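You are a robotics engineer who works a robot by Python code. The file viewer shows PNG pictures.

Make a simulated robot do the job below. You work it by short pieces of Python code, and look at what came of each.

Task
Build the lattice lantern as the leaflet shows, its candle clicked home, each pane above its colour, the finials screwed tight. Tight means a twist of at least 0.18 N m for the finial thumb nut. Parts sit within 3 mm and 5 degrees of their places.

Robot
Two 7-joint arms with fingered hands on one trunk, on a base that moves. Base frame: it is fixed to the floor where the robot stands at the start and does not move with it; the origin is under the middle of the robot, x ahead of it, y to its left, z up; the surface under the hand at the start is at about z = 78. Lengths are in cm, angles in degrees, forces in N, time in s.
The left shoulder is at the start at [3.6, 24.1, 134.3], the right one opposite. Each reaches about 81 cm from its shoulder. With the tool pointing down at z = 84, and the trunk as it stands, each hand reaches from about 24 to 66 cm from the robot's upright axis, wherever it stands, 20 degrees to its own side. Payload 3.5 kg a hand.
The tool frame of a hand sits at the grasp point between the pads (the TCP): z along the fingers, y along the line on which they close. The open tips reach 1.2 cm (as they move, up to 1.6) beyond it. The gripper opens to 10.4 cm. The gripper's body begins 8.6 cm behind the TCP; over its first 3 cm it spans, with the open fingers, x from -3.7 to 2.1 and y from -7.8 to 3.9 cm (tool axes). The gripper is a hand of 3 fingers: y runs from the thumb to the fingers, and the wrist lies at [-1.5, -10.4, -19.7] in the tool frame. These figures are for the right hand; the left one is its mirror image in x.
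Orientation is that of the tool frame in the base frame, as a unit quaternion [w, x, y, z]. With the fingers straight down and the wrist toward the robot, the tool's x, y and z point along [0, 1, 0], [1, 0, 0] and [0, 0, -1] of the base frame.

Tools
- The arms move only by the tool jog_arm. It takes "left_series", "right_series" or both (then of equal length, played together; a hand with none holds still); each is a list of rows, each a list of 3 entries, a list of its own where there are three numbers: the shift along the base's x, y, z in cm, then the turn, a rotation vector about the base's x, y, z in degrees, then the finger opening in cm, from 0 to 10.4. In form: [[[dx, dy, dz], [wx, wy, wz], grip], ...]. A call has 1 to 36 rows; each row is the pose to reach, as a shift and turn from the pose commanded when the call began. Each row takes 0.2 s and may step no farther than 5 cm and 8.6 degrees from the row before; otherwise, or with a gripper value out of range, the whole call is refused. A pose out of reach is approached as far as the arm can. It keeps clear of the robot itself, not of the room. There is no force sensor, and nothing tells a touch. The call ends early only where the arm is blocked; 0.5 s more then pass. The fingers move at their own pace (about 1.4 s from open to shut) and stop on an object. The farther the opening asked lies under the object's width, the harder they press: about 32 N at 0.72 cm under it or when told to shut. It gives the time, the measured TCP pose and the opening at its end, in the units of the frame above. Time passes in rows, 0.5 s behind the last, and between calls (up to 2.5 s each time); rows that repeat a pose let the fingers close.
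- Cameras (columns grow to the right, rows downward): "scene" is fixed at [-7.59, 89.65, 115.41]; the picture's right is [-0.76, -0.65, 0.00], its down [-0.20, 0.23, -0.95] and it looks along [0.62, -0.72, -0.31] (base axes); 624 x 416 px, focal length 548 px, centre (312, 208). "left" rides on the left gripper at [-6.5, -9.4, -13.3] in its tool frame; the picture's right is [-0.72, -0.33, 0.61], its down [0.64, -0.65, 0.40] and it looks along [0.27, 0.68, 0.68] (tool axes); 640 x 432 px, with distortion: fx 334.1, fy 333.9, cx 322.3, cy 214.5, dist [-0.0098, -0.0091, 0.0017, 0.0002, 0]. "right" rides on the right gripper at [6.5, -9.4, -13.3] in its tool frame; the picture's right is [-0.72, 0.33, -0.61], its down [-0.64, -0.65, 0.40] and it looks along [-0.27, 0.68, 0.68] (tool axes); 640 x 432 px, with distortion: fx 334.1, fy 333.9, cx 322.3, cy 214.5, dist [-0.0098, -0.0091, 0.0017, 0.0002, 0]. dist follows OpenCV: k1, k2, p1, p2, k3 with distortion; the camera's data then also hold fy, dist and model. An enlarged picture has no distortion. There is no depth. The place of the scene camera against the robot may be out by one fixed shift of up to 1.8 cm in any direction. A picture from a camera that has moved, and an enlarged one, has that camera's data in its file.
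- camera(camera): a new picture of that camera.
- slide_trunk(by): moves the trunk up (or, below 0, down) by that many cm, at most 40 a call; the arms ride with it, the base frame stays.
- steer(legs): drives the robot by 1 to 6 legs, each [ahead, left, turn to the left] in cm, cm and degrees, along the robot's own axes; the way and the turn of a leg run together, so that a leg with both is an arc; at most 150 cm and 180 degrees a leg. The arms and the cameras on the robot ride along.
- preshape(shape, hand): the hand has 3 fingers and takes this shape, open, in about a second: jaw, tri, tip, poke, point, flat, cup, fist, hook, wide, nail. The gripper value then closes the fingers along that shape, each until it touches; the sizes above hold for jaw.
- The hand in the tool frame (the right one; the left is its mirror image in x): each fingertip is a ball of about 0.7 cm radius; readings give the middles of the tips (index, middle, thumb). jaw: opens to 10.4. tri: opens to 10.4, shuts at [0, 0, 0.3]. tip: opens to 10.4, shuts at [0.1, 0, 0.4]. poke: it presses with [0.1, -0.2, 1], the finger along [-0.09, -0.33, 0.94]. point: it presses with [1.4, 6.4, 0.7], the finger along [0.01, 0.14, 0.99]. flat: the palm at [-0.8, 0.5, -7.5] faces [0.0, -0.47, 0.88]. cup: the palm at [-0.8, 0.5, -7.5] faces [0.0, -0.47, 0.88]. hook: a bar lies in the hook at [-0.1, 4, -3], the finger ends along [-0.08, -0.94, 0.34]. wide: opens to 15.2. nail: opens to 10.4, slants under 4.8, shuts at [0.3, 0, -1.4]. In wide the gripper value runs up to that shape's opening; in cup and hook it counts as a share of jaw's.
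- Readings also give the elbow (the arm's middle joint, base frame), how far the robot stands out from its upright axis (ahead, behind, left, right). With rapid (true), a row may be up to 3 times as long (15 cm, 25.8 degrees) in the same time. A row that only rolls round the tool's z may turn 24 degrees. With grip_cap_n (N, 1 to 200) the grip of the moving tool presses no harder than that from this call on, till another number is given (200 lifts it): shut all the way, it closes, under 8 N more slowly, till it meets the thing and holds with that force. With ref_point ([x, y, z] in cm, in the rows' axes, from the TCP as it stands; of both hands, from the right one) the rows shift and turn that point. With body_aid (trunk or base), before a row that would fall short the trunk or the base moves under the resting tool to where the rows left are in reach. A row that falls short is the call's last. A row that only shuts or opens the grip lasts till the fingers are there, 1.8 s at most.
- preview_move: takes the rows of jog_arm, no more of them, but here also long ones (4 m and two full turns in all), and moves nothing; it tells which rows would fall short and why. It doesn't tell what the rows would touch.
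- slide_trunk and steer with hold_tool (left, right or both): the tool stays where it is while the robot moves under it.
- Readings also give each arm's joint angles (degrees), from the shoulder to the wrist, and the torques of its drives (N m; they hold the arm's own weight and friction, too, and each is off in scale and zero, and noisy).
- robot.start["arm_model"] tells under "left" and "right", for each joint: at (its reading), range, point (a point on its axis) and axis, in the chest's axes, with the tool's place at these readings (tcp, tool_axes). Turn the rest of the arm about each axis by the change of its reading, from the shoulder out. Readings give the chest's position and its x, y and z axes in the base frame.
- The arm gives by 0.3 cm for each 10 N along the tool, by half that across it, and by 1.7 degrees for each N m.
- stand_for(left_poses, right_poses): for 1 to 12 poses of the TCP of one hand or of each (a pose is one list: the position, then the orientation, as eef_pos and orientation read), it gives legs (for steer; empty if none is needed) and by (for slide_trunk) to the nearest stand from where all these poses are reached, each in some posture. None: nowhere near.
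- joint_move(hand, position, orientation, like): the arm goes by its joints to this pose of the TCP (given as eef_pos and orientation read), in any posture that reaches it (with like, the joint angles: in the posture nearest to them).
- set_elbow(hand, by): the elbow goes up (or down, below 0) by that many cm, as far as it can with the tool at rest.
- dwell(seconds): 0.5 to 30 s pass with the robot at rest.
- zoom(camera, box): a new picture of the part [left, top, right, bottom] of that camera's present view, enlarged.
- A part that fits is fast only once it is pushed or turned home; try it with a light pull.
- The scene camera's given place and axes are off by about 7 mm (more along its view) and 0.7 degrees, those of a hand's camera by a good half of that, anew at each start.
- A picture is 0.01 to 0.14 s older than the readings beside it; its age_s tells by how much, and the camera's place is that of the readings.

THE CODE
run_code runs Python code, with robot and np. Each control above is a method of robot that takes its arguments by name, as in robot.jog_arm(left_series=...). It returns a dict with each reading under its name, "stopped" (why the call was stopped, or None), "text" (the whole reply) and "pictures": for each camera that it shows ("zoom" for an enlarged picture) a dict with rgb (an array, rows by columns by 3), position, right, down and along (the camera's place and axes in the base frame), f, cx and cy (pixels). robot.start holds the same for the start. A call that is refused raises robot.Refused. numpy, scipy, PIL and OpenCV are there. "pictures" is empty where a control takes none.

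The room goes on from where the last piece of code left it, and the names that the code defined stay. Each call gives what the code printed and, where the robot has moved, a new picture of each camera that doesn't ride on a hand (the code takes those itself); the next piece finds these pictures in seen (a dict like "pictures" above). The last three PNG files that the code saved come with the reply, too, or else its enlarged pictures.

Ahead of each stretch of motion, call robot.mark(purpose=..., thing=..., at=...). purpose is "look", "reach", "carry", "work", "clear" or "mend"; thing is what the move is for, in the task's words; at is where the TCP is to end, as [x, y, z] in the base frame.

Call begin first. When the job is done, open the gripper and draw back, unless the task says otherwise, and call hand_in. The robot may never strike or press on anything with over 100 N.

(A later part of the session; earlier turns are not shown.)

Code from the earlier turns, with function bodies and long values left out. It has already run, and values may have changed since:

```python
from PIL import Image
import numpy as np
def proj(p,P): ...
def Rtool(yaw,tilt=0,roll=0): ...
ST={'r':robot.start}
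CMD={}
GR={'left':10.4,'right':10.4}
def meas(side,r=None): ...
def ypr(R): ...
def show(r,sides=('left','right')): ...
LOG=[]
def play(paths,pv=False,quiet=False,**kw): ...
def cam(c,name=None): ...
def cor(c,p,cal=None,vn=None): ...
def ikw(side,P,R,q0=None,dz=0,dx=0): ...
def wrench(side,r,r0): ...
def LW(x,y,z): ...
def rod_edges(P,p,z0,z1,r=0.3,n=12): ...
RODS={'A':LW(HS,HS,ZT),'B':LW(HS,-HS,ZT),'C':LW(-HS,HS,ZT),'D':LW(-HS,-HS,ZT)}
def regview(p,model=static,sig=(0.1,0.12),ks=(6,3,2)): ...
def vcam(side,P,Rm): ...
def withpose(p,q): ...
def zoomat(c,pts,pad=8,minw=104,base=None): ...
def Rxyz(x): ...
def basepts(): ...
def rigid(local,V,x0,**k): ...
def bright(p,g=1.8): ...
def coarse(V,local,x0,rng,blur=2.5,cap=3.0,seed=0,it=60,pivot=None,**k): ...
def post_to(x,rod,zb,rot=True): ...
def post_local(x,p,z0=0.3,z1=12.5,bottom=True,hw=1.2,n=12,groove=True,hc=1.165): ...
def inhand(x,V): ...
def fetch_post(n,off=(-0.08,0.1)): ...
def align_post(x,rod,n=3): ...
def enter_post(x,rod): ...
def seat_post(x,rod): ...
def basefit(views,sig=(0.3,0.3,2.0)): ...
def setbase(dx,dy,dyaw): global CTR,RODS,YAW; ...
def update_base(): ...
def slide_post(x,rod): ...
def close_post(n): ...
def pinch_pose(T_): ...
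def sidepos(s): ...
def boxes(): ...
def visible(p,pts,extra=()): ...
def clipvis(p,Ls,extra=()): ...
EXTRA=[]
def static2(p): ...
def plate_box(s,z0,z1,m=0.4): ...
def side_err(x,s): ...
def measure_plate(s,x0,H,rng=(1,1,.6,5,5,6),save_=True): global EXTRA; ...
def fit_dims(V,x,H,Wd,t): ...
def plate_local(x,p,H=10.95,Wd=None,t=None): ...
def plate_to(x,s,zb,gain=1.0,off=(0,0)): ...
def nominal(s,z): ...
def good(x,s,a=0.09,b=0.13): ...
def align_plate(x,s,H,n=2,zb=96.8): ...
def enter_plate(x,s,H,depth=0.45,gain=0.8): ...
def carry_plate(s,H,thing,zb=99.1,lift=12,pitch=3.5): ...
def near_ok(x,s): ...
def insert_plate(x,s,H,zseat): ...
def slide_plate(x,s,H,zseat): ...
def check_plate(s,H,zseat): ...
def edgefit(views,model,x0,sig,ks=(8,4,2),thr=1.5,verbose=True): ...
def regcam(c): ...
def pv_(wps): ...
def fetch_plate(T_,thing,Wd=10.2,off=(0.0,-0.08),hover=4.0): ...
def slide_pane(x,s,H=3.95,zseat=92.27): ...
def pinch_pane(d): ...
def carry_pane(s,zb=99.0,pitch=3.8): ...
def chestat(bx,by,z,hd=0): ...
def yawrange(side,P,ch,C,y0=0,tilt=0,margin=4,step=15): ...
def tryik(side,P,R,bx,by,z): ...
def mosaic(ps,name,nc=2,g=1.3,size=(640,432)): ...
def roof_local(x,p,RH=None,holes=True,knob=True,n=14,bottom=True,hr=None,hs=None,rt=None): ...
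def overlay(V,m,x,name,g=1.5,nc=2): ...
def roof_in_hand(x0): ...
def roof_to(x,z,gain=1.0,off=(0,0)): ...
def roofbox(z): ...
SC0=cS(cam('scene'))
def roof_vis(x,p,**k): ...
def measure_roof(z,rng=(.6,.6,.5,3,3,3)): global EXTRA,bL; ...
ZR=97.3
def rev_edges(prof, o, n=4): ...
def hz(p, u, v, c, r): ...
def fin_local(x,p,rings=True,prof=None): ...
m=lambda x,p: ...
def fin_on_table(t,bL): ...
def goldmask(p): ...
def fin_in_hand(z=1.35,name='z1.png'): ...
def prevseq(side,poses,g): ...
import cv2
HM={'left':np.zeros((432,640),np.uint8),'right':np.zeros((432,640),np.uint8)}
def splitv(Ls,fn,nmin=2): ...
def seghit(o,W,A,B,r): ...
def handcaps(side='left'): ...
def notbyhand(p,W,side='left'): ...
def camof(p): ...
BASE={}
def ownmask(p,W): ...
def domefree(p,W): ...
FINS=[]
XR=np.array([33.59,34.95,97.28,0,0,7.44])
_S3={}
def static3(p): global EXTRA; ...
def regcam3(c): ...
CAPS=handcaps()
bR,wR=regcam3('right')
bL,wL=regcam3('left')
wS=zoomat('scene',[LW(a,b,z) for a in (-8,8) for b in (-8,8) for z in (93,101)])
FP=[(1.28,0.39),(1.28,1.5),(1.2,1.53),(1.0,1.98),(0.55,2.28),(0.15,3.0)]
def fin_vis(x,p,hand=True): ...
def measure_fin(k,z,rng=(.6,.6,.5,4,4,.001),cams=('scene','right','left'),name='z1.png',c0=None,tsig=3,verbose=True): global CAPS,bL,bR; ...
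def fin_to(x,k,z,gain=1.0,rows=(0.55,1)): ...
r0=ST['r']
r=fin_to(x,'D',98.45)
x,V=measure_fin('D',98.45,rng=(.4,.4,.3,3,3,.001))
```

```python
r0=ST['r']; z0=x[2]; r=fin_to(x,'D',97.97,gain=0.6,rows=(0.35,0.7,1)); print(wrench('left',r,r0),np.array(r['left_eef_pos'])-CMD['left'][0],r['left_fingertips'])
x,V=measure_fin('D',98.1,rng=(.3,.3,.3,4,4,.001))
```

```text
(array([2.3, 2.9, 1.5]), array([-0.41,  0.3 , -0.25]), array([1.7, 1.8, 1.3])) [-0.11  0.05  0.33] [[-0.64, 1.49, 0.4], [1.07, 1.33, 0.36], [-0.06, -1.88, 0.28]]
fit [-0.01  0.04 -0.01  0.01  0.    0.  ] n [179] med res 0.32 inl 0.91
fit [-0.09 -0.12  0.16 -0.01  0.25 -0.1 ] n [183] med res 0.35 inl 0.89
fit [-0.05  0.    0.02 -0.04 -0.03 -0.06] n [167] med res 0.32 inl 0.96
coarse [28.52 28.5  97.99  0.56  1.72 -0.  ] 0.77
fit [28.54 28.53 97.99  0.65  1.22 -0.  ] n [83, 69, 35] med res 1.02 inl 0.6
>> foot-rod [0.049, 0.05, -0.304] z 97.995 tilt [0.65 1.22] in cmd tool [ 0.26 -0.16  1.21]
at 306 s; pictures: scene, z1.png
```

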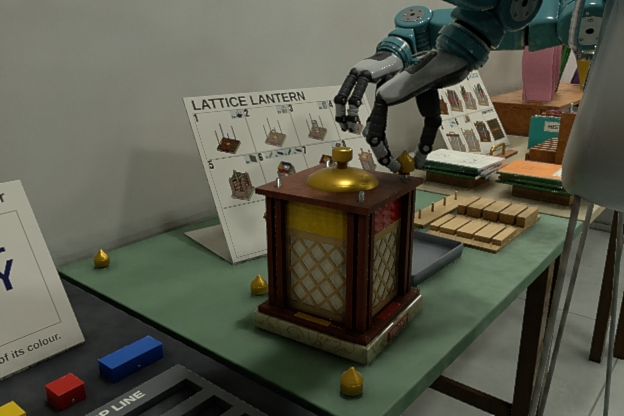

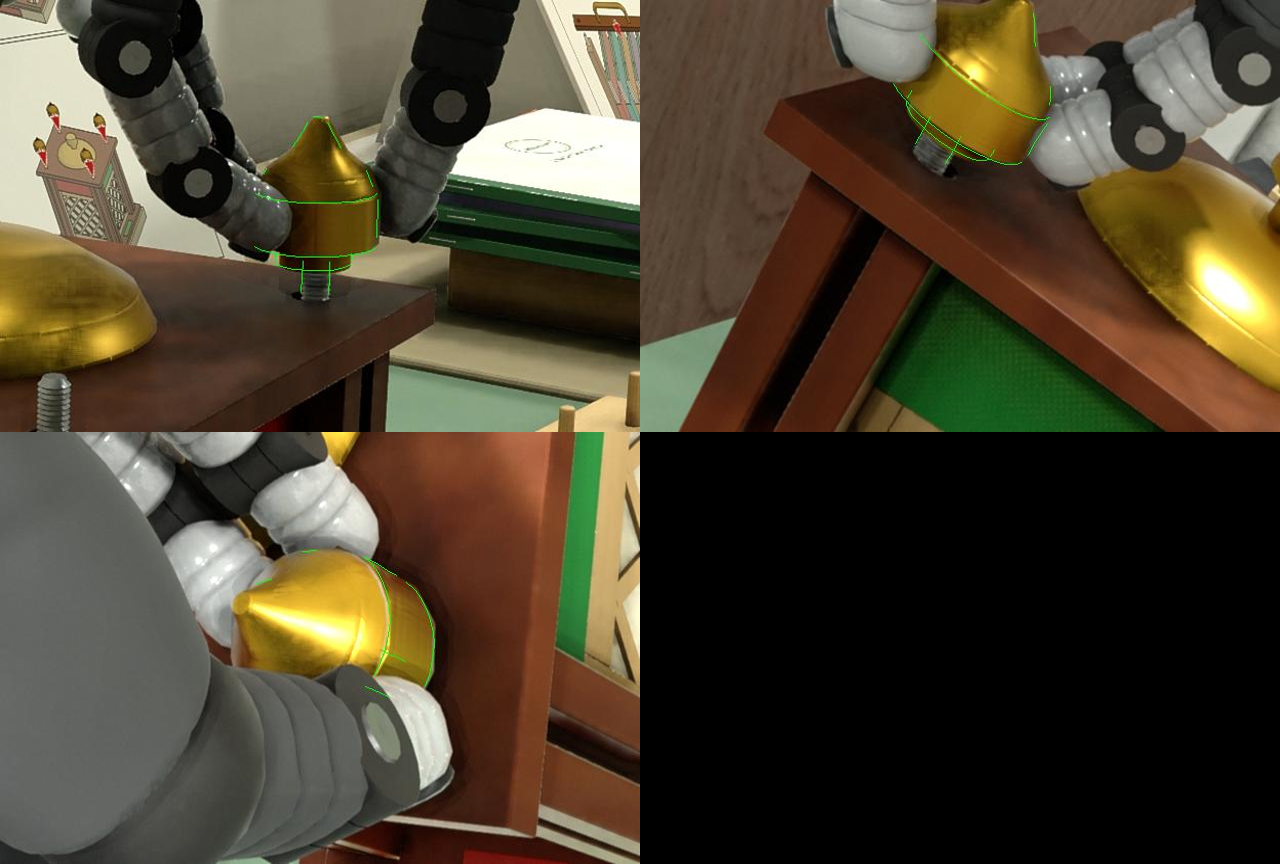

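```python
r0=ST['r']; r=fin_to(x,'D',97.6,gain=0.5,rows=(0.5,1)); print(wrench('left',r,r0),np.array(r['left_eef_pos'])-CMD['left'][0],r['left_fingertips'])
x,V=measure_fin('D',97.8,rng=(.3,.3,.3,4,4,.001))
```

```text
(array([-1.4, -0.3, -2. ]), array([ 0.07, -0.28,  0.1 ]), array([-0.7, -0.2, -1.8])) [-0.18 -0.07  0.43] [[-0.64, 1.49, 0.4], [1.07, 1.33, 0.36], [-0.06, -1.88, 0.28]]
fit [-0.01  0.03 -0.01  0.01  0.    0.01] n [174] med res 0.31 inl 0.86
fit [-0.11 -0.14  0.17  0.01  0.21 -0.11] n [179] med res 0.4 inl 0.87
fit [-0.14 -0.08  0.07 -0.11 -0.01 -0.08] n [167] med res 0.31 inl 0.95
coarse [28.51 28.54 97.71  2.63 -0.44 -0.  ] 0.77
fit [28.51 28.45 97.76  0.32  0.11 -0.  ] n [77, 73, 33] med res 0.66 inl 0.74
>> foot-rod [0.01, -0.033, -0.54] z 97.758 tilt [0.32 0.11] in cmd tool [ 0.23 -0.21  1.05]
at 307 s; pictures: scene, z1.png
```

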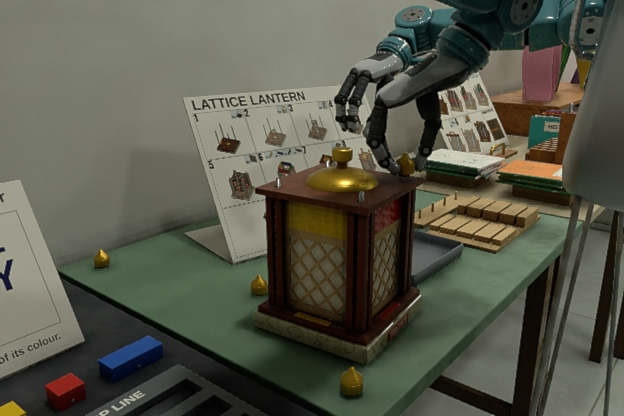

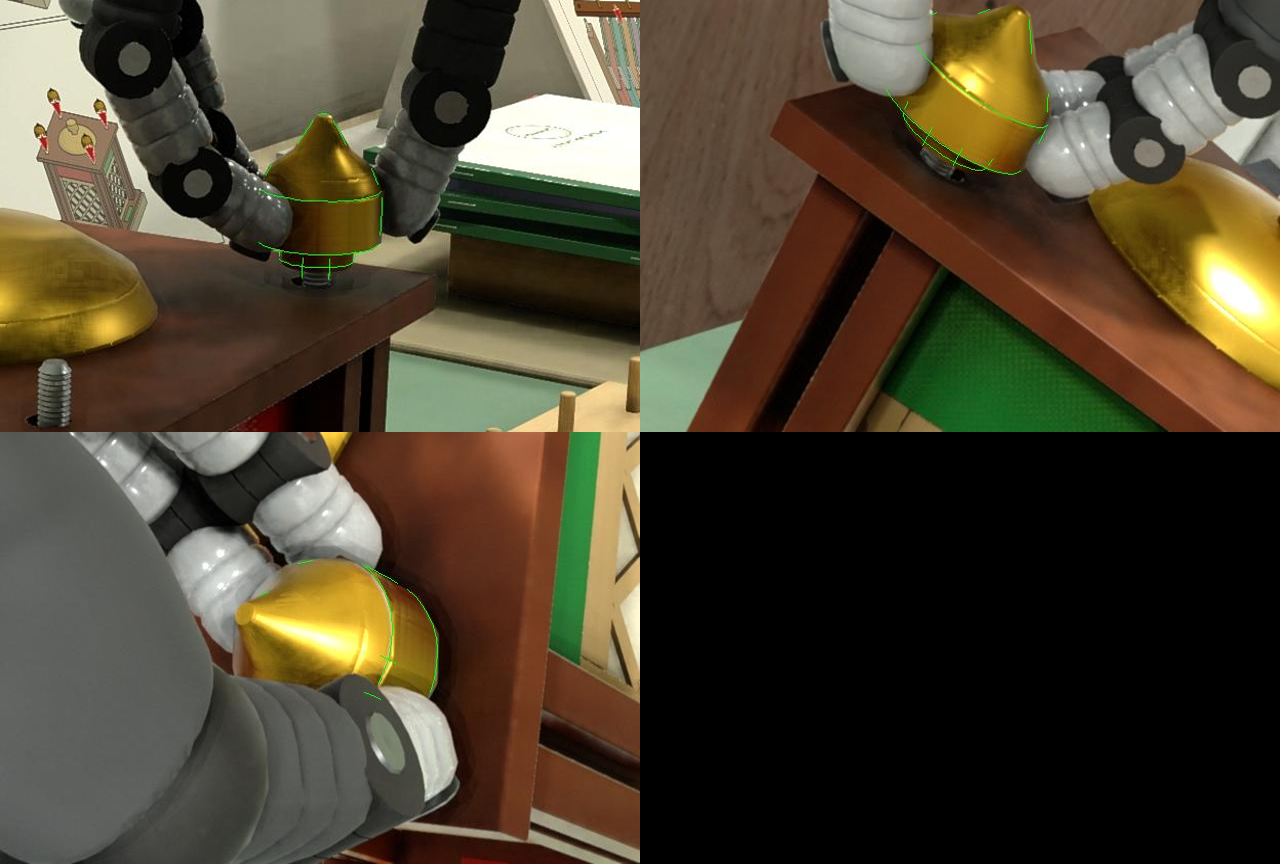

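```python
OFF=np.array([0.16,-0.03,0])
P,R=CMD['left']; AX=P+R.apply(OFF); print(AX)
def rollrows(y0,y1,z0,z1,g,step=24,ax=None):
    ax=AX if ax is None else ax
    d=abs(y1-y0); n=int(np.ceil(d/step-1e-6)); out=[]
    for i in range(1,n+1):
        t=i/n; R_=Rtool(y0+(y1-y0)*t); out.append((np.r_[ax[:2],z0+(z1-z0)*t]-R_.apply(OFF),R_,g))
    return out
def playroll(rows,**kw):
    # rotation vectors must not wrap: give the turn as an unwrapped angle about z
    P0,R0=CMD['left']; y=ypr(R0)[0]; acc=0; ser=[]
    for P_,R_,g in rows:
        yy=ypr(R_)[0]; acc+=(yy-y+180)%360-180; y=yy; ser.append([(P_-P0).round(4).tolist(),[0,0,round(acc,4)],g])
    r=robot.jog_arm(left_series=ser,**kw); ST['r']=r; LOG.append(r); CMD['left']=rows[-1][:2]; GR['left']=rows[-1][2]
    if r['stopped']: print('STOPPED',r['text'])
    return r
robot.mark(purpose='work',thing='finial',at=AX.tolist())
r0=ST['r']; ZC=P[2]
try:
    r=playroll(rollrows(45,-75,ZC,ZC-0.06,0.0,step=20))
    show(r,('left',)); print(r.get("left joints allow a turn about the tool's z of"))
except robot.Refused as e: print('refused',e)
```

```text
[28.68 28.53 98.81]
t 309.0 stopped: None
left P [28.34 28.36 99.06] ypr [-75.41  -0.13  -0.1 ] w 1.62 | cmd [28.53 28.46 98.75] [-75.  -0.   0.] 
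   q [101.4, 17.1, -138.1, 112.4, 28.8, -15.4, 66.6] elbow [26.06, 58.51, 138.75] 
   tq [11.8, 0.93, 3.0, -0.5, 0.04, -0.22, -0.11] tips [[-0.64, 1.49, 0.4], [1.07, 1.33, 0.36], [-0.07, -1.78, 0.3]]
chest [-5.13, 27.15, 136.38] pitch 2.1 base [-6.48, 27.62, 0.1]
[20.0, -150.0]
at 309 s; pictures: scene
```

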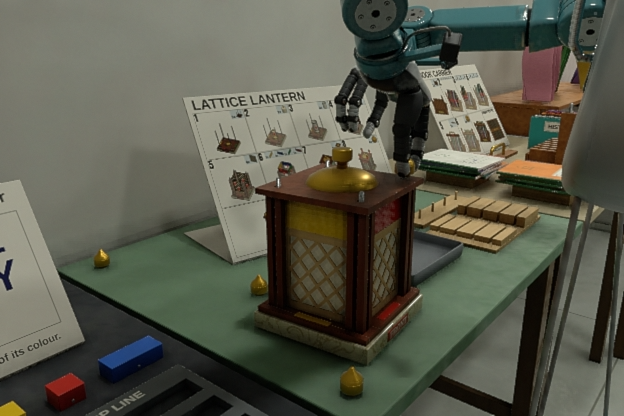

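```python
update_base()
x,V=measure_fin('D',97.7,rng=(.3,.3,.3,3,3,.001),cams=('scene','right'))
P,R=CMD['left']
print(prevseq('left',[(P,y) for y in range(-95,-260,-20)],0.0))
print(ST['r']['text'])
```

```text
fit [ 0.02 -0.02 -0.07] n [106, 100] med res 0.74 inl 0.76
fit [-0.02  0.04 -0.01  0.01 -0.   -0.  ] n [169] med res 0.29 inl 0.91
fit [ 0.02 -0.09  0.24 -0.01  0.16 -0.09] n [167] med res 0.33 inl 0.88
coarse [28.71 28.26 97.56  1.09  0.68  0.  ] 0.75
fit [28.69 28.19 97.59  0.06 -0.14  0.  ] n [52, 17] med res 0.74 inl 0.72
>> foot-rod [0.192, -0.295, -0.708] z 97.591 tilt [ 0.06 -0.14] in cmd tool [0.08 0.3  1.16]
every row is in reach
left fingertips at the last pose, as now bent (base frame): [[28.7, 30.0, 98.6], [27.0, 29.6, 98.6], [29.0, 26.8, 98.7]]
time: 309.0
left_eef_pos: [28.34, 28.36, 99.06]
left_orientation: [-0.001, 0.992, 0.127, -0.001]
left_width: 1.62
left_shape: jaw
left_fingertips: [[-0.64, 1.49, 0.4], [1.07, 1.33, 0.36], [-0.07, -1.78, 0.3]]
left_joint angles: [101.4, 17.1, -138.1, 112.4, 28.8, -15.4, 66.6]
left_joint torques: [11.8, 0.93, 3.0, -0.5, 0.04, -0.22, -0.11]
left_elbow: [26.06, 58.51, 138.75]
right_eef_pos: [45.42, 14.97, 100.27]
right_orientation: [0.009, 0.035, 0.985, 0.169]
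right_width: 2.97
right_shape: jaw
right_fingertips: [[0.56, 2.12, 0.34], [-1.16, 2.2, 0.33], [0.06, -2.17, 0.35]]
right_joint angles: [47.8, 24.8, -41.0, 58.9, 98.8, -71.3, -79.6]
right_joint torques: [18.33, 0.41, 3.34, 2.49, 0.62, 0.11, 0.1]
right_elbow: [18.43, -7.7, 118.51]
left joints allow a turn about the tool's z of: [20.0, -150.0]
trunk travel left (down, up): [-45.9, 29.5]
robot x, y, heading: [-6.48, 27.62, 0.1]
stands out: [56.5, 24.0, 37.9, 42.4]
chest position: [-5.13, 27.15, 136.38]
chest axes: [[0.9994, -0.0001, -0.036], [0.0002, 1.0, 0.0003], [0.036, -0.0003, 0.9994]]
at 309 s; pictures: scene, z1.png
```

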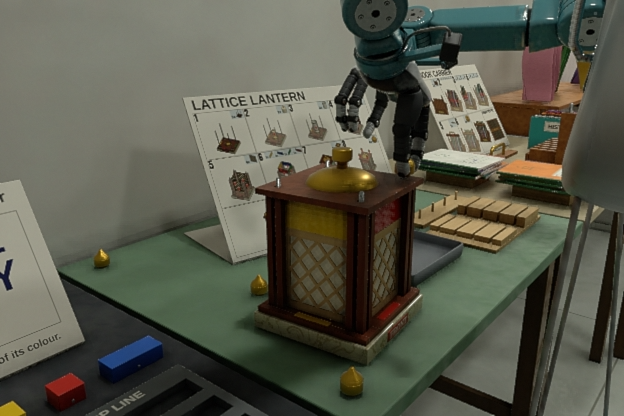

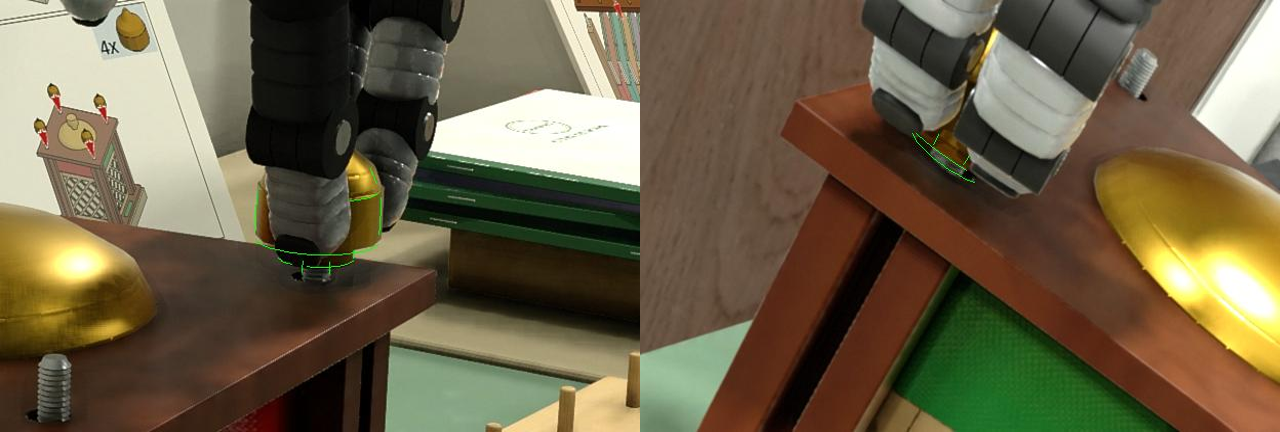

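```python
def fin_z(k,z,cams=('scene','right'),name='z1.png',hand=True,rngz=0.3):
    global CAPS,bR,bL
    CAPS=handcaps(); c=np.r_[RODS[k][:2],z]; pts=[c+[a,b,h] for a in (-1.7,1.7) for b in (-1.7,1.7) for h in (-1.5,3.3)]; V=[]
    import io,contextlib
    with contextlib.redirect_stdout(io.StringIO()):
        for cm in cams:
            if cm=='scene':
                w=regview(zoomat('scene',[LW(a,b,z_) for a in (-8,8) for b in (-8,8) for z_ in (93,101)]),static3,sig=(0.03,0.02),ks=(4,2)); V.append(withpose(zoomat('scene',pts),w))
            else:
                b,w=regcam3(cm); V.append(withpose(zoomat(cm,pts,base=b),w))
        x0=np.r_[c,0,0,0]; V=[p for p in V if len(fin_vis(x0,p,hand=hand))]
        x=coarse(V,fin_vis,x0,(.04,.04,rngz,.001,.001,.001),blur=2.0,it=20,hand=hand); m=rigid(fin_vis,V,x,hand=hand); x[:2]=c[:2]; x=edgefit(V,m,x,[.012,.012,.5,.2,.2,.001],ks=(4,3,2),thr=1.0)
    print('>> z',round(x[2],3),'xy',(x[:2]-RODS[k][:2]).round(3),'tilt',x[3:5],'cmd z - foot',round(CMD['left'][0][2]-x[2],3))
    overlay(V,m,x,name); return x
x=fin_z('D',97.7)
ZC=CMD['left'][0][2]; r0=ST['r']
r=playroll(rollrows(-75,-195,ZC,ZC-0.06,0.0,step=20)); show(r,('left',)); print(r.get("left joints allow a turn about the tool's z of"))
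update_base(); x=fin_z('D',97.6,name='z2.png')
```

```text
>> z 97.662 xy [ 0.01 -0.01] tilt [0.11 0.03] cmd z - foot 1.087
t 310.7 stopped: None
left P [28.64 28.79 99.14] ypr [164.89  -0.09   0.07] w 1.68 | cmd [28.69 28.69 98.69] [165.  -0.   0.] 
   q [84.1, -3.9, -116.8, 63.5, -56.5, 87.7, 45.4] elbow [26.2, 46.6, 131.37] 
   tq [13.3, -1.03, 4.69, -0.95, 0.02, 0.08, -0.06] tips [[-0.53, 1.36, 0.35], [1.05, 1.49, 0.52], [0.1, -1.88, 0.28]]
chest [-5.2, 27.19, 136.63] pitch 2.0 base [-6.48, 27.63, 0.1]
[260.0, -100.0]
fit [ 0.03 -0.01  0.01] n [105, 106] med res 0.5 inl 0.77
>> z 97.694 xy [ 0.01 -0.02] tilt [0.39 0.31] cmd z - foot 0.996
at 311 s; pictures: scene, z1.png, z2.png
```

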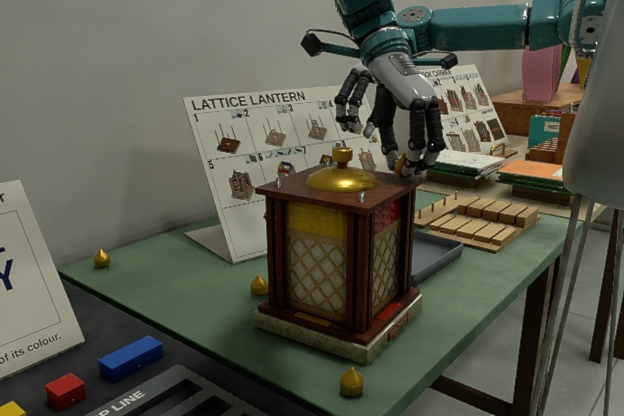

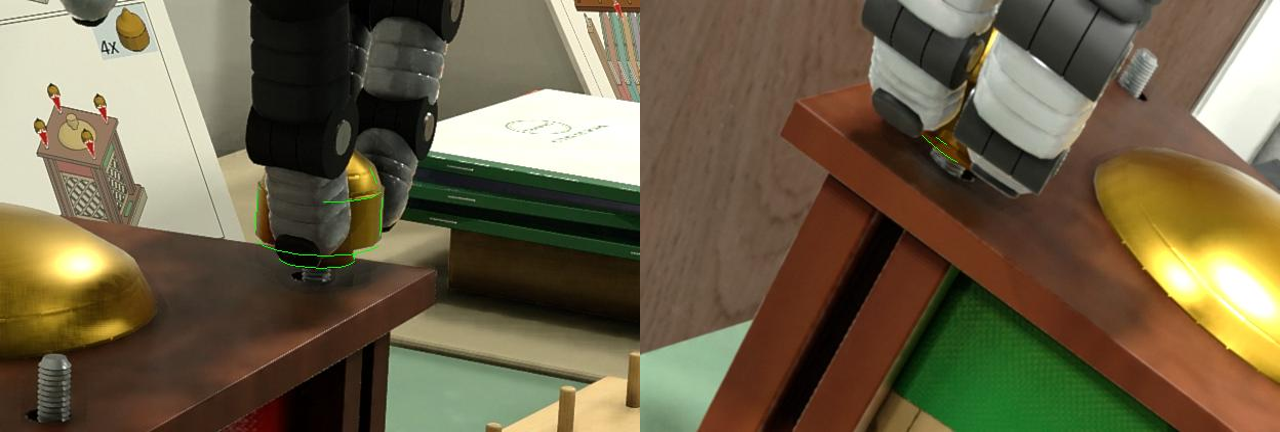

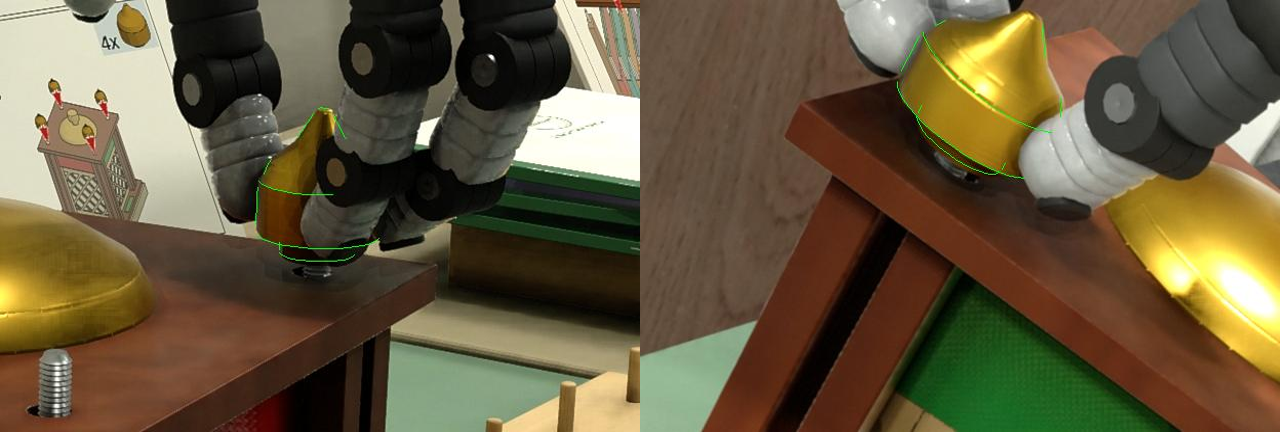

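```python
P,R=CMD['left']
print(prevseq('left',[(P,165-d) for d in range(24,340,24)],0.0))
q=np.array(ST['r']['left_joint angles'])
for y in range(-195,-500,-24):
    q,e,el=ikw('left',P,Rtool(y),q0=q); print(y,q,e,el)
```

```text
left hand would fall short: row 12, 13, 14 (row 12: joint 3, 5 at its end (1 is at the shoulder); short by 0.2 cm and 24.0 degrees; another posture of the arm reaches the last pose; with body_aid the robot looks for a place from which the rows are in reach)
left fingertips at the last pose, as now bent (base frame): [[27.2, 29.1, 98.5], [27.3, 27.4, 98.5], [30.4, 28.9, 98.6]]
-195 [  84.   -4. -117.   62.  -57.   88.   45.] 0.0 [ 26.2  46.4 130.9]
-219 [  85.  -10. -120.   62.  -63.   93.   29.] 0.0 [ 25.6  43.5 131.4]
-243 [  87.  -14. -123.   68.  -71.   94.   15.] 0.0 [ 25.3  41.9 132.6]
-267 [  91.  -15. -126.   78.  -80.   92.    3.] 0.0 [ 25.3  41.2 134.2]
-291 [  95.  -15. -129.   89.  -91.   87.   -7.] 0.0 [ 25.3  41.1 136.1]
-315 [  99.  -15. -133.  101. -104.   80.  -15.] 0.0 [ 25.5  41.5 138.1]
-339 [ 103.  -13. -138.  111. -120.   72.  -23.] 0.0 [ 25.5  42.4 140.2]
-363 [ 107.  -10. -143.  118. -139.   63.  -31.] 0.0 [ 25.8  44.1 141.8]
-387 [ 107.   -2. -146.  121. -158.   53.  -45.] 0.0 [ 26.5  48.6 141.9]
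-411 [  99.   15. -138.  118. -163.   38.  -82.] 0.0 [ 26.4  57.4 138.1]
-435 [ 102.   15. -141.  111. -163.   14. -100.] 0.0 [ 26.3  57.4 139.6]
-459 [ 105.   10. -146.  102. -163.   -9. -115.] 0.8 [ 26.6  54.8 140.8]
-483 [ 104.    6. -146.   98. -163.  -21. -131.] 5.3 [ 26.8  53.  140.6]
at 311 s; pictures: scene
```

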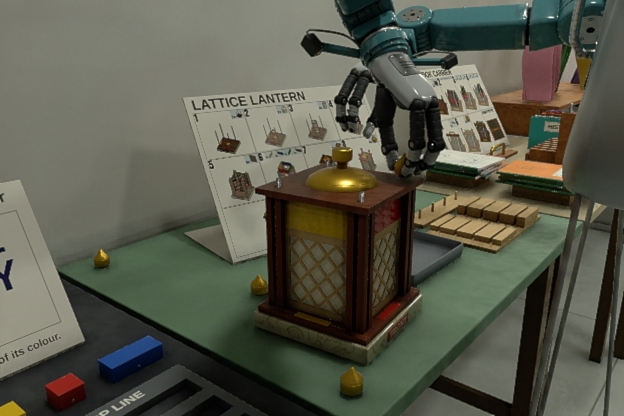

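```python
ZC=CMD['left'][0][2]
r=playroll(rollrows(-195,-411,ZC,ZC,0.0,step=24)); show(r,('left',)); print(r.get("left joints allow a turn about the tool's z of"))
update_base(); x=fin_z('D',97.6)
P,R=CMD['left']; y0=ypr(R)[0]
print(prevseq('left',[(P,y0+d) for d in range(24,480,24)],3.4))
```

```text
t 312.9 stopped: None
left P [28.33 28.3  98.98] ypr [-50.99  -0.11   0.04] w 1.49 | cmd [28.57 28.4  98.69] [-51.  -0.   0.] 
   q [90.6, 22.9, -125.9, 119.4, -154.5, 43.5, -100.4] elbow [25.33, 60.81, 133.61] 
   tq [12.24, 1.74, 4.65, -0.49, -0.5, 0.46, -0.18] tips [[-0.55, 1.4, 0.4], [1.11, 1.43, 0.48], [-0.25, -1.69, 0.29]]
chest [-5.15, 27.26, 136.22] pitch 2.1 base [-6.48, 27.62, 0.1]
[40.0, -360.0]
fit [ 0.03 -0.02 -0.04] n [105, 100] med res 0.59 inl 0.79
>> z 97.655 xy [ 0.01 -0.  ] tilt [ 0.02 -0.  ] cmd z - foot 1.034
Traceback (most recent call last):
  File "code172", line 5, in <module>
    print(prevseq('left',[(P,y0+d) for d in range(24,480,24)],3.4))
          ~~~~~~~^^^^^^^^^^^^^^^^^^^^^^^^^^^^^^^^^^^^^^^^^^^^^^^^^
  File "code158", line 11, in prevseq
    return robot.preview_move(**{side+'_series':rows})['text']
           ~~~~~~~~~~~~~~~~~~^^^^^^^^^^^^^^^^^^^^^^^^^
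Refused: 408.0 is not a number from -400 to 400
at 313 s; pictures: scene, z1.png
```

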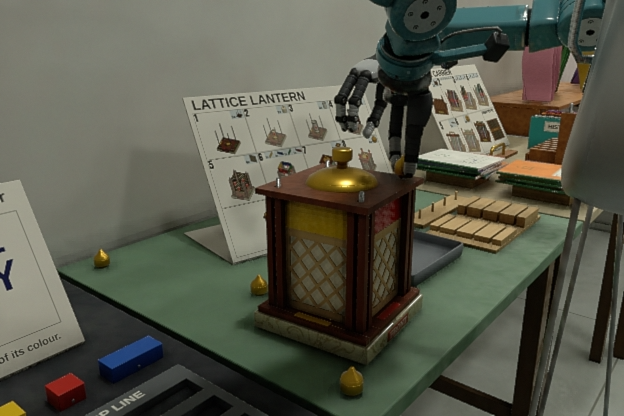

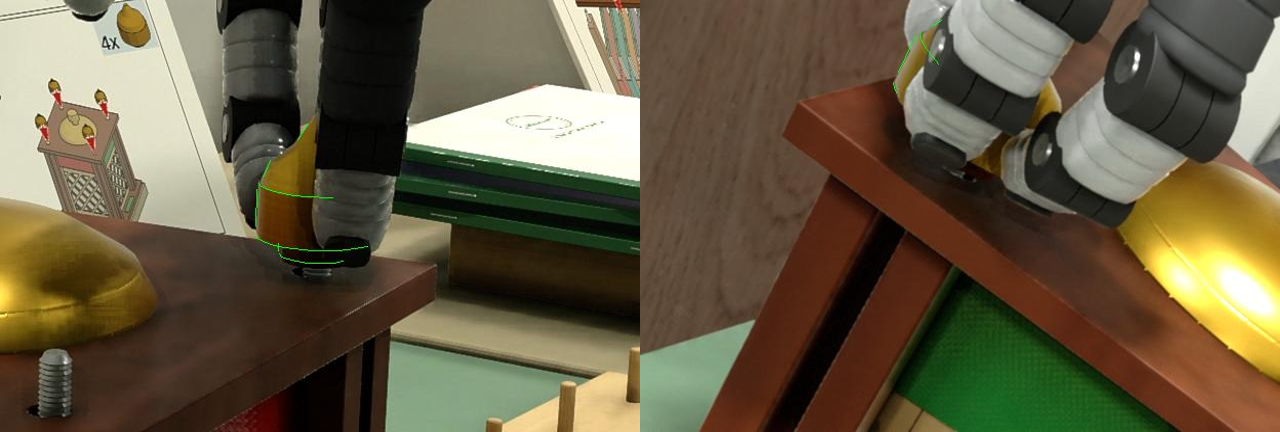

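```python
print(prevseq('left',[(P,y0+d) for d in list(range(24,361,24))+list(range(336,-1,-24))],3.4))
```

```text
every row is in reach
left fingertips at the last pose, as now bent (base frame): [[28.9, 27.0, 98.5], [30.2, 28.1, 98.4], [27.3, 29.7, 98.6]]
at 313 s; pictures: scene
```

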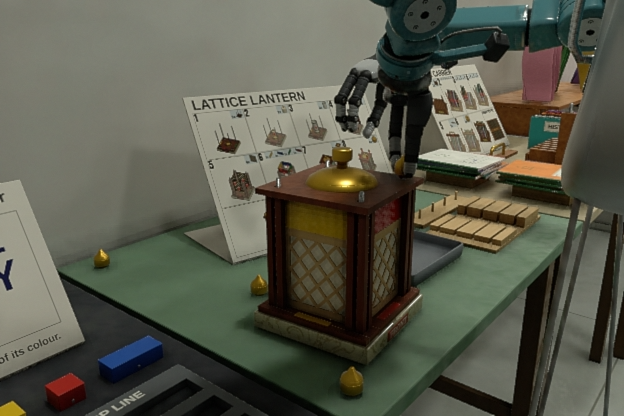

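```python
def back(y0,y1,z,g=3.4):
    P,R=CMD['left']; rows=[(P,R,g)]+rollrows(y0,y1,z,z,g)
    return rows
Zg=97.65+1.22
r=playroll(back(-411,-51,Zg)); show(r,('left',)); print(r.get("left joints allow a turn about the tool's z of"))
update_base(); x=fin_z('D',97.65,cams=('scene','right','left'))
```

```text
t 318.1 stopped: None
left P [28.4  28.73 99.19] ypr [-51.1    0.14  -0.29] w 3.38 | cmd [28.57 28.4  98.87] [-51.  -0.   0.] 
   q [10.8, 8.5, -35.4, 119.1, -160.1, 84.0, 172.2] elbow [3.72, 54.26, 107.05] 
   tq [6.53, -1.76, 1.87, 3.9, 0.09, -0.55, 0.01] tips [[-0.53, 2.51, 0.36], [1.19, 2.37, 0.41], [0.09, -2.54, 0.34]]
chest [-5.26, 27.2, 136.37] pitch 2.1 base [-6.48, 27.63, 0.1]
[360.0, 0.0]
fit [ 0.02 -0.02 -0.07] n [106, 99] med res 0.74 inl 0.77
>> z 97.641 xy [ 0.01 -0.01] tilt [ 0.25 -0.12] cmd z - foot 1.229
at 318 s; pictures: scene, z1.png
```

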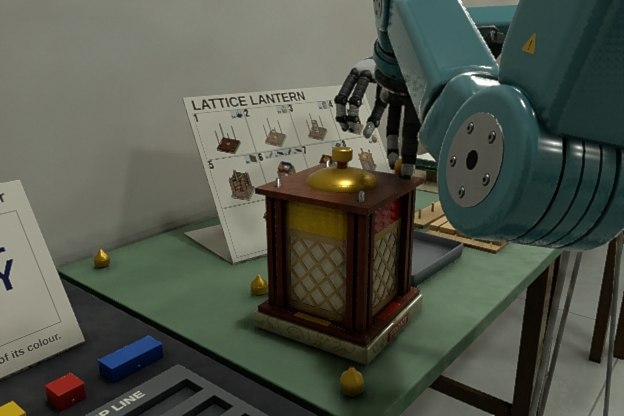

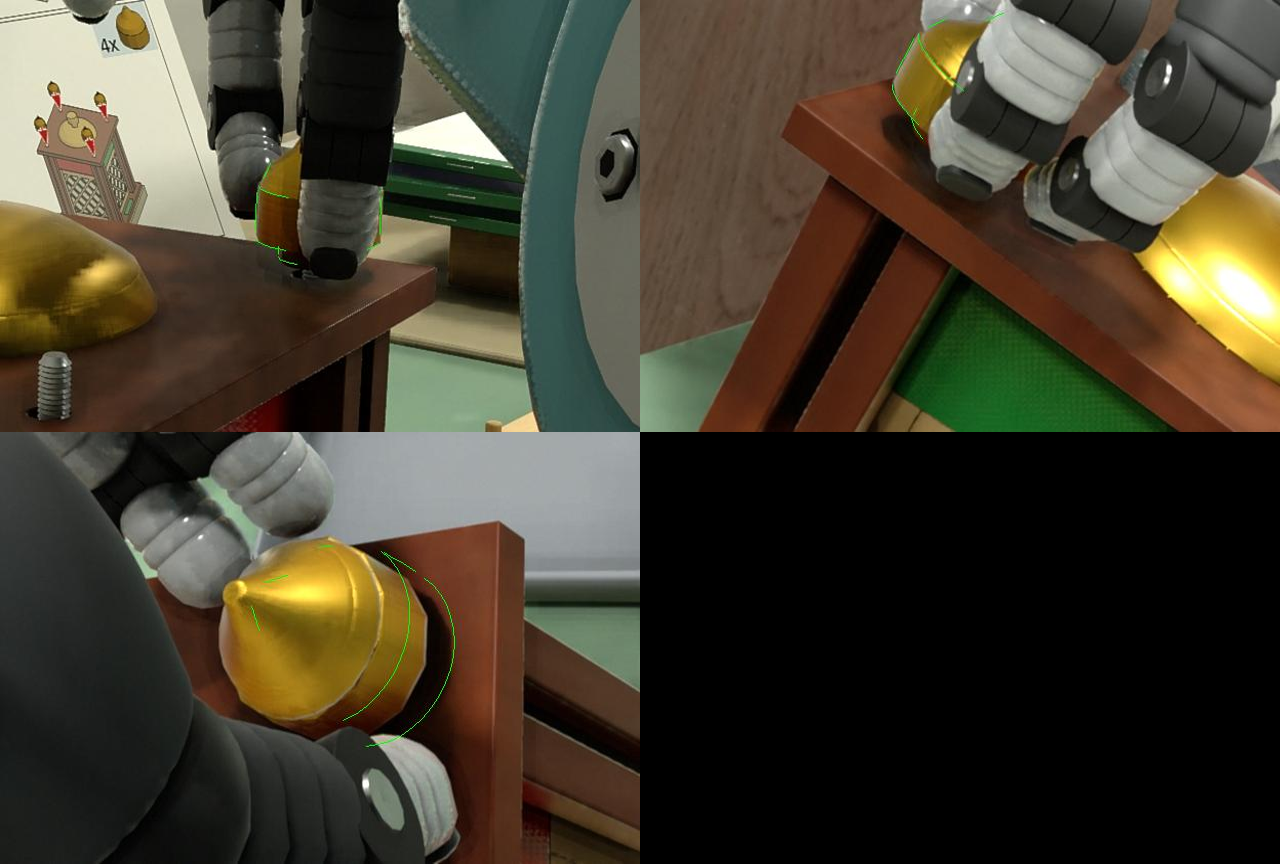

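```python
x_,p_=fin_in_hand(1.45,'z2.png')
P,R=CMD['left']
rows=rollrows(-51,-411,Zg,Zg-0.1,0.0)
r=playroll([(P,R,0.0)]+rows); show(r,('left',)); print(r.get("left joints allow a turn about the tool's z of"))
update_base(); x=fin_z('D',97.55)
```

```text
coarse [28.55 28.34 97.75  0.68  0.69  0.  ] 0.92
fit [28.58 28.33 97.75  0.39  0.96  0.  ] n [46] med res 0.59 inl 0.87
in tool [-0.11  0.42  1.44] axis [-0.21 -1.05]
t 322.3 stopped: None
left P [28.65 28.5  98.99] ypr [-50.95  -0.1    0.4 ] w 1.63 | cmd [28.57 28.4  98.77] [-51.  -0.   0.] 
   q [89.3, 23.7, -125.2, 118.7, -154.5, 43.6, -102.0] elbow [25.39, 61.4, 133.71] 
   tq [11.6, 1.77, 4.45, -0.24, -0.37, 0.74, -0.12] tips [[-0.63, 1.64, 0.41], [1.11, 1.27, 0.36], [-0.23, -1.75, 0.31]]
chest [-5.24, 27.1, 136.51] pitch 2.0 base [-6.48, 27.62, 0.1]
[40.0, -360.0]
fit [ 0.03 -0.02 -0.06] n [106, 97] med res 0.66 inl 0.77
>> z 97.547 xy [ 0.01 -0.01] tilt [ 0.16 -0.12] cmd z - foot 1.223
at 322 s; pictures: scene, z2.png, z1.png
```

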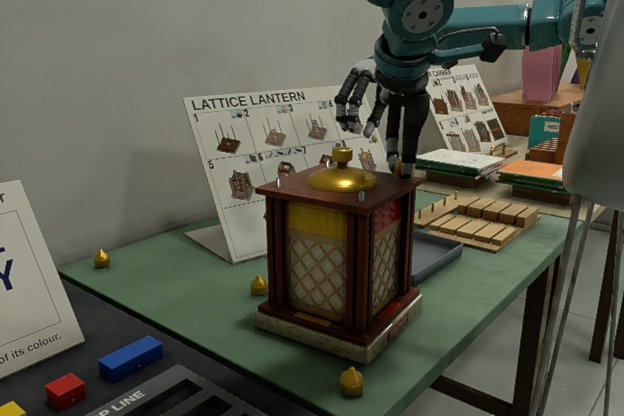

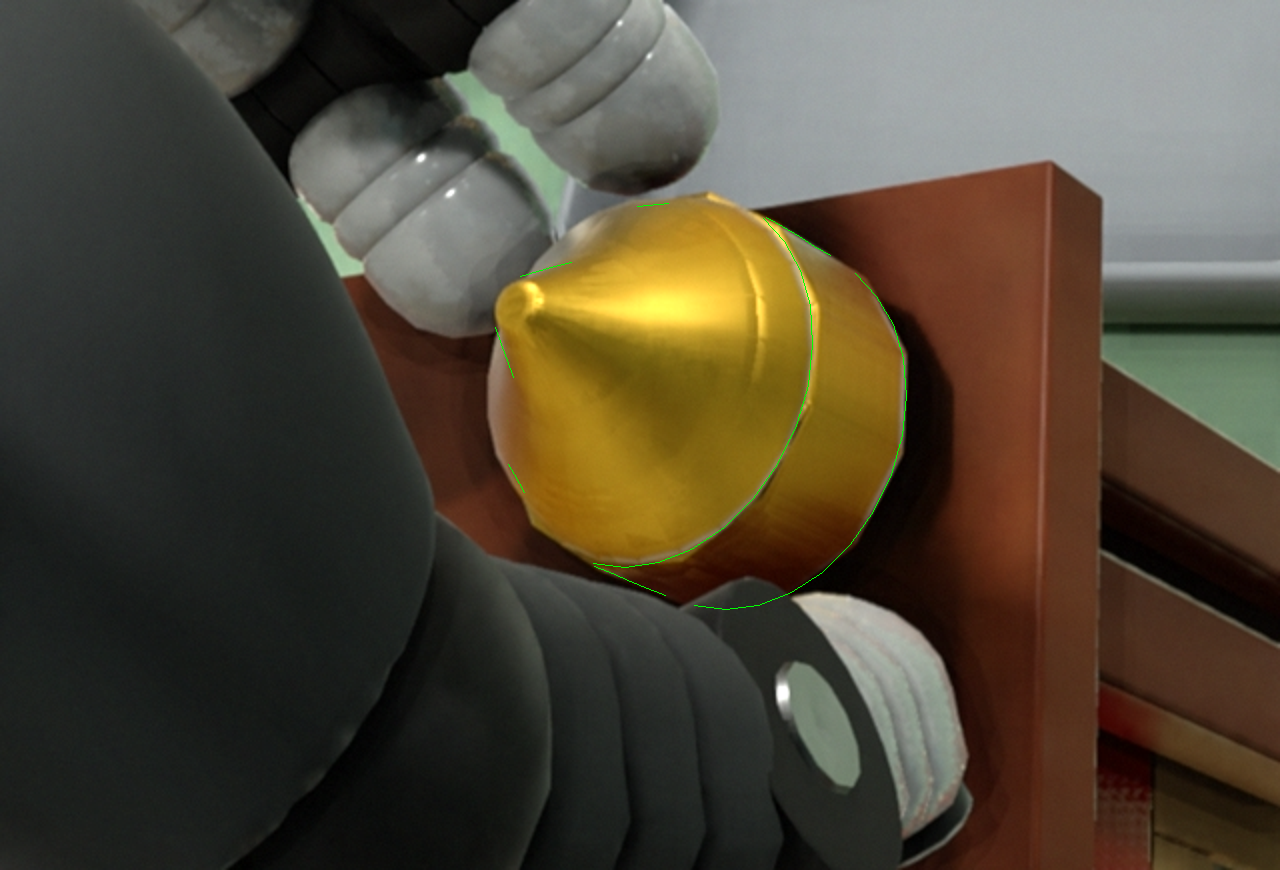

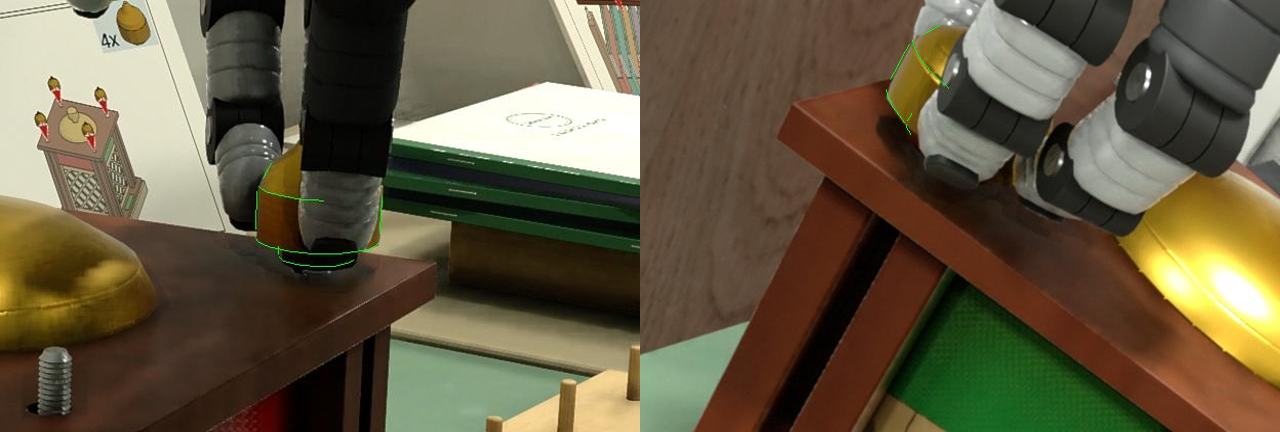

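```python
def cycle(k,zf,yend,span,cap=None,g=3.4,dz=1.22):
    P,R=CMD['left']; z=zf+dz; b=rollrows(yend,yend+span,z,z,g); f=rollrows(yend+span,yend,z,z-0.1*span/360,0.0)
    kw={} if cap is None else dict(grip_cap_n=cap)
    r=playroll([(P,R,g)]+b+[(b[-1][0],b[-1][1],0.0)]+f,**kw)
    print('t',r['time'],'q',r['left_joint angles'],'tq',r['left_joint torques'],'w',r['left_width'],r['left_fingertips']); return r
r=cycle('D',97.547,-411,288); update_base(); x=fin_z('D',97.47)
if not r['stopped'] and abs(x[2]-97.467)<0.04:
    r=cycle('D',x[2],-411,288); update_base(); x=fin_z('D',97.39,name='z2.png')
```

```text
t 329.7 q [89.6, 23.4, -125.2, 119.1, -154.7, 44.1, -101.7] tq [12.17, 1.09, 4.87, -0.19, -0.43, 0.65, -0.14] w 1.88 [[-0.63, 1.64, 0.41], [1.06, 1.4, 0.29], [-0.23, -1.75, 0.31]]
fit [ 0.03 -0.02 -0.07] n [106, 92] med res 0.71 inl 0.74
>> z 97.474 xy [-0.01 -0.01] tilt [ 0.18 -0.12] cmd z - foot 1.213
t 337.6 q [88.6, 23.6, -124.4, 118.6, -153.7, 44.0, -103.2] tq [13.6, 1.46, 6.05, -0.8, -1.09, 0.55, -0.17] w 1.94 [[-0.56, 1.61, 0.24], [1.05, 1.62, 0.25], [0.01, -1.68, 0.35]]
fit [ 0.02 -0.02 -0.06] n [106, 94] med res 0.72 inl 0.77
>> z 97.408 xy [ 0.01 -0.01] tilt [0.09 0.09] cmd z - foot 1.206
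at 338 s; pictures: scene, z1.png, z2.png
```

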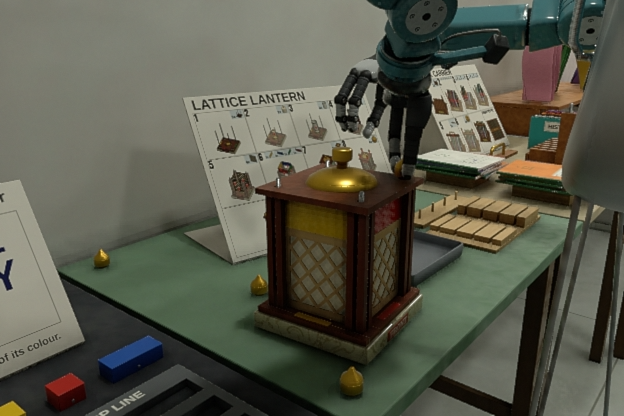

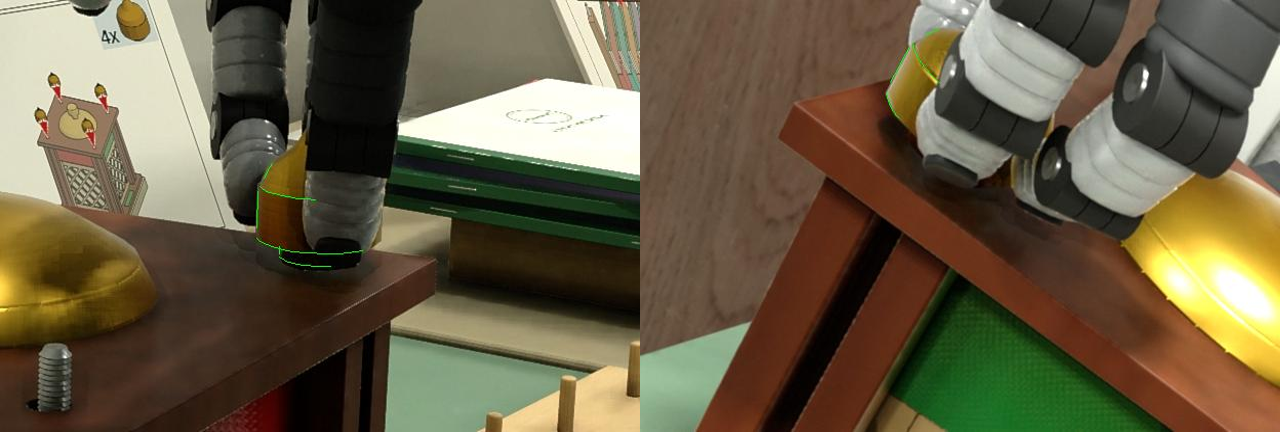

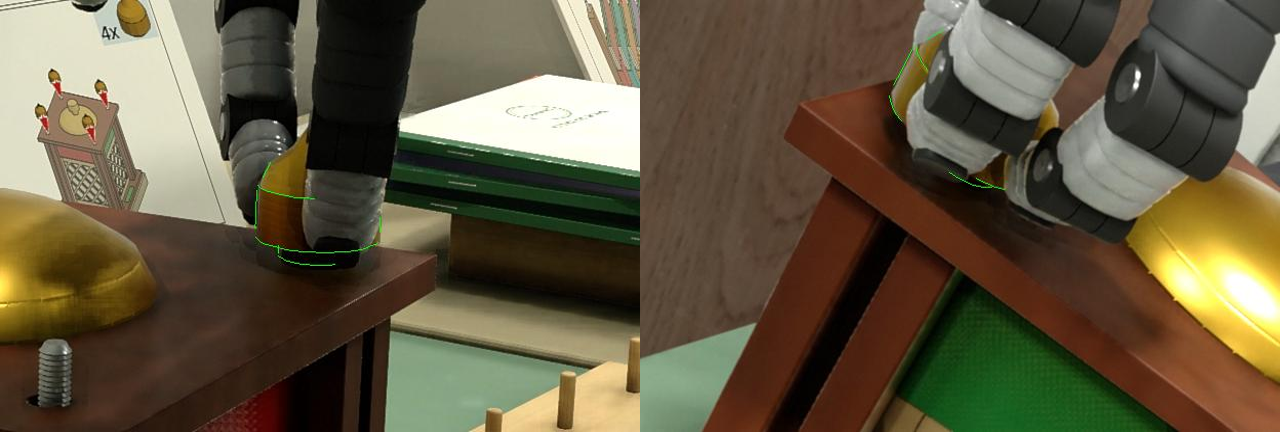

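```python
Zg=97.41+1.22
r=playroll(back(-411,-123,Zg)); show(r,('left',))
x=fin_z('D',97.41)
a=zoomat('scene',[RODS['D']+[a_,a_,h] for a_ in (-1,1) for h in (-1.5,1)]); im=np.asarray(bright(a,2.2)['rgb']).astype(np.uint8)[130:330,162:462]; Image.fromarray(im).resize((1200,800),Image.BICUBIC).save('z2.png')
t=np.linspace(0,2*np.pi,40); print(proj(a,[np.r_[RODS['D'][:2]+0.78*np.array([-0.5,0.86]),z] for z in (97.28,97.41)])-[162,130])
```

```text
t 341.5 stopped: None
left P [28.41 28.59 99.03] ypr [-122.99   -0.09   -0.5 ] w 3.22 | cmd [28.53 28.59 98.63] [-123.   -0.    0.] 
   q [61.9, 23.4, -82.2, 90.2, -84.3, 67.4, 115.2] elbow [21.85, 60.39, 122.12] 
   tq [12.08, 0.21, 5.97, 2.12, 0.61, -0.3, -0.01] tips [[-0.62, 2.37, 0.46], [1.14, 2.44, 0.42], [0.0, -2.47, 0.24]]
chest [-5.06, 27.22, 136.51] pitch 2.0 base [-6.48, 27.63, 0.1]
>> z 97.395 xy [ 0.02 -0.03] tilt [0.29 0.36] cmd z - foot 1.235
[[146.98 122.36]
 [147.26 116.43]]
at 341 s; pictures: scene, z1.png, z2.png
```

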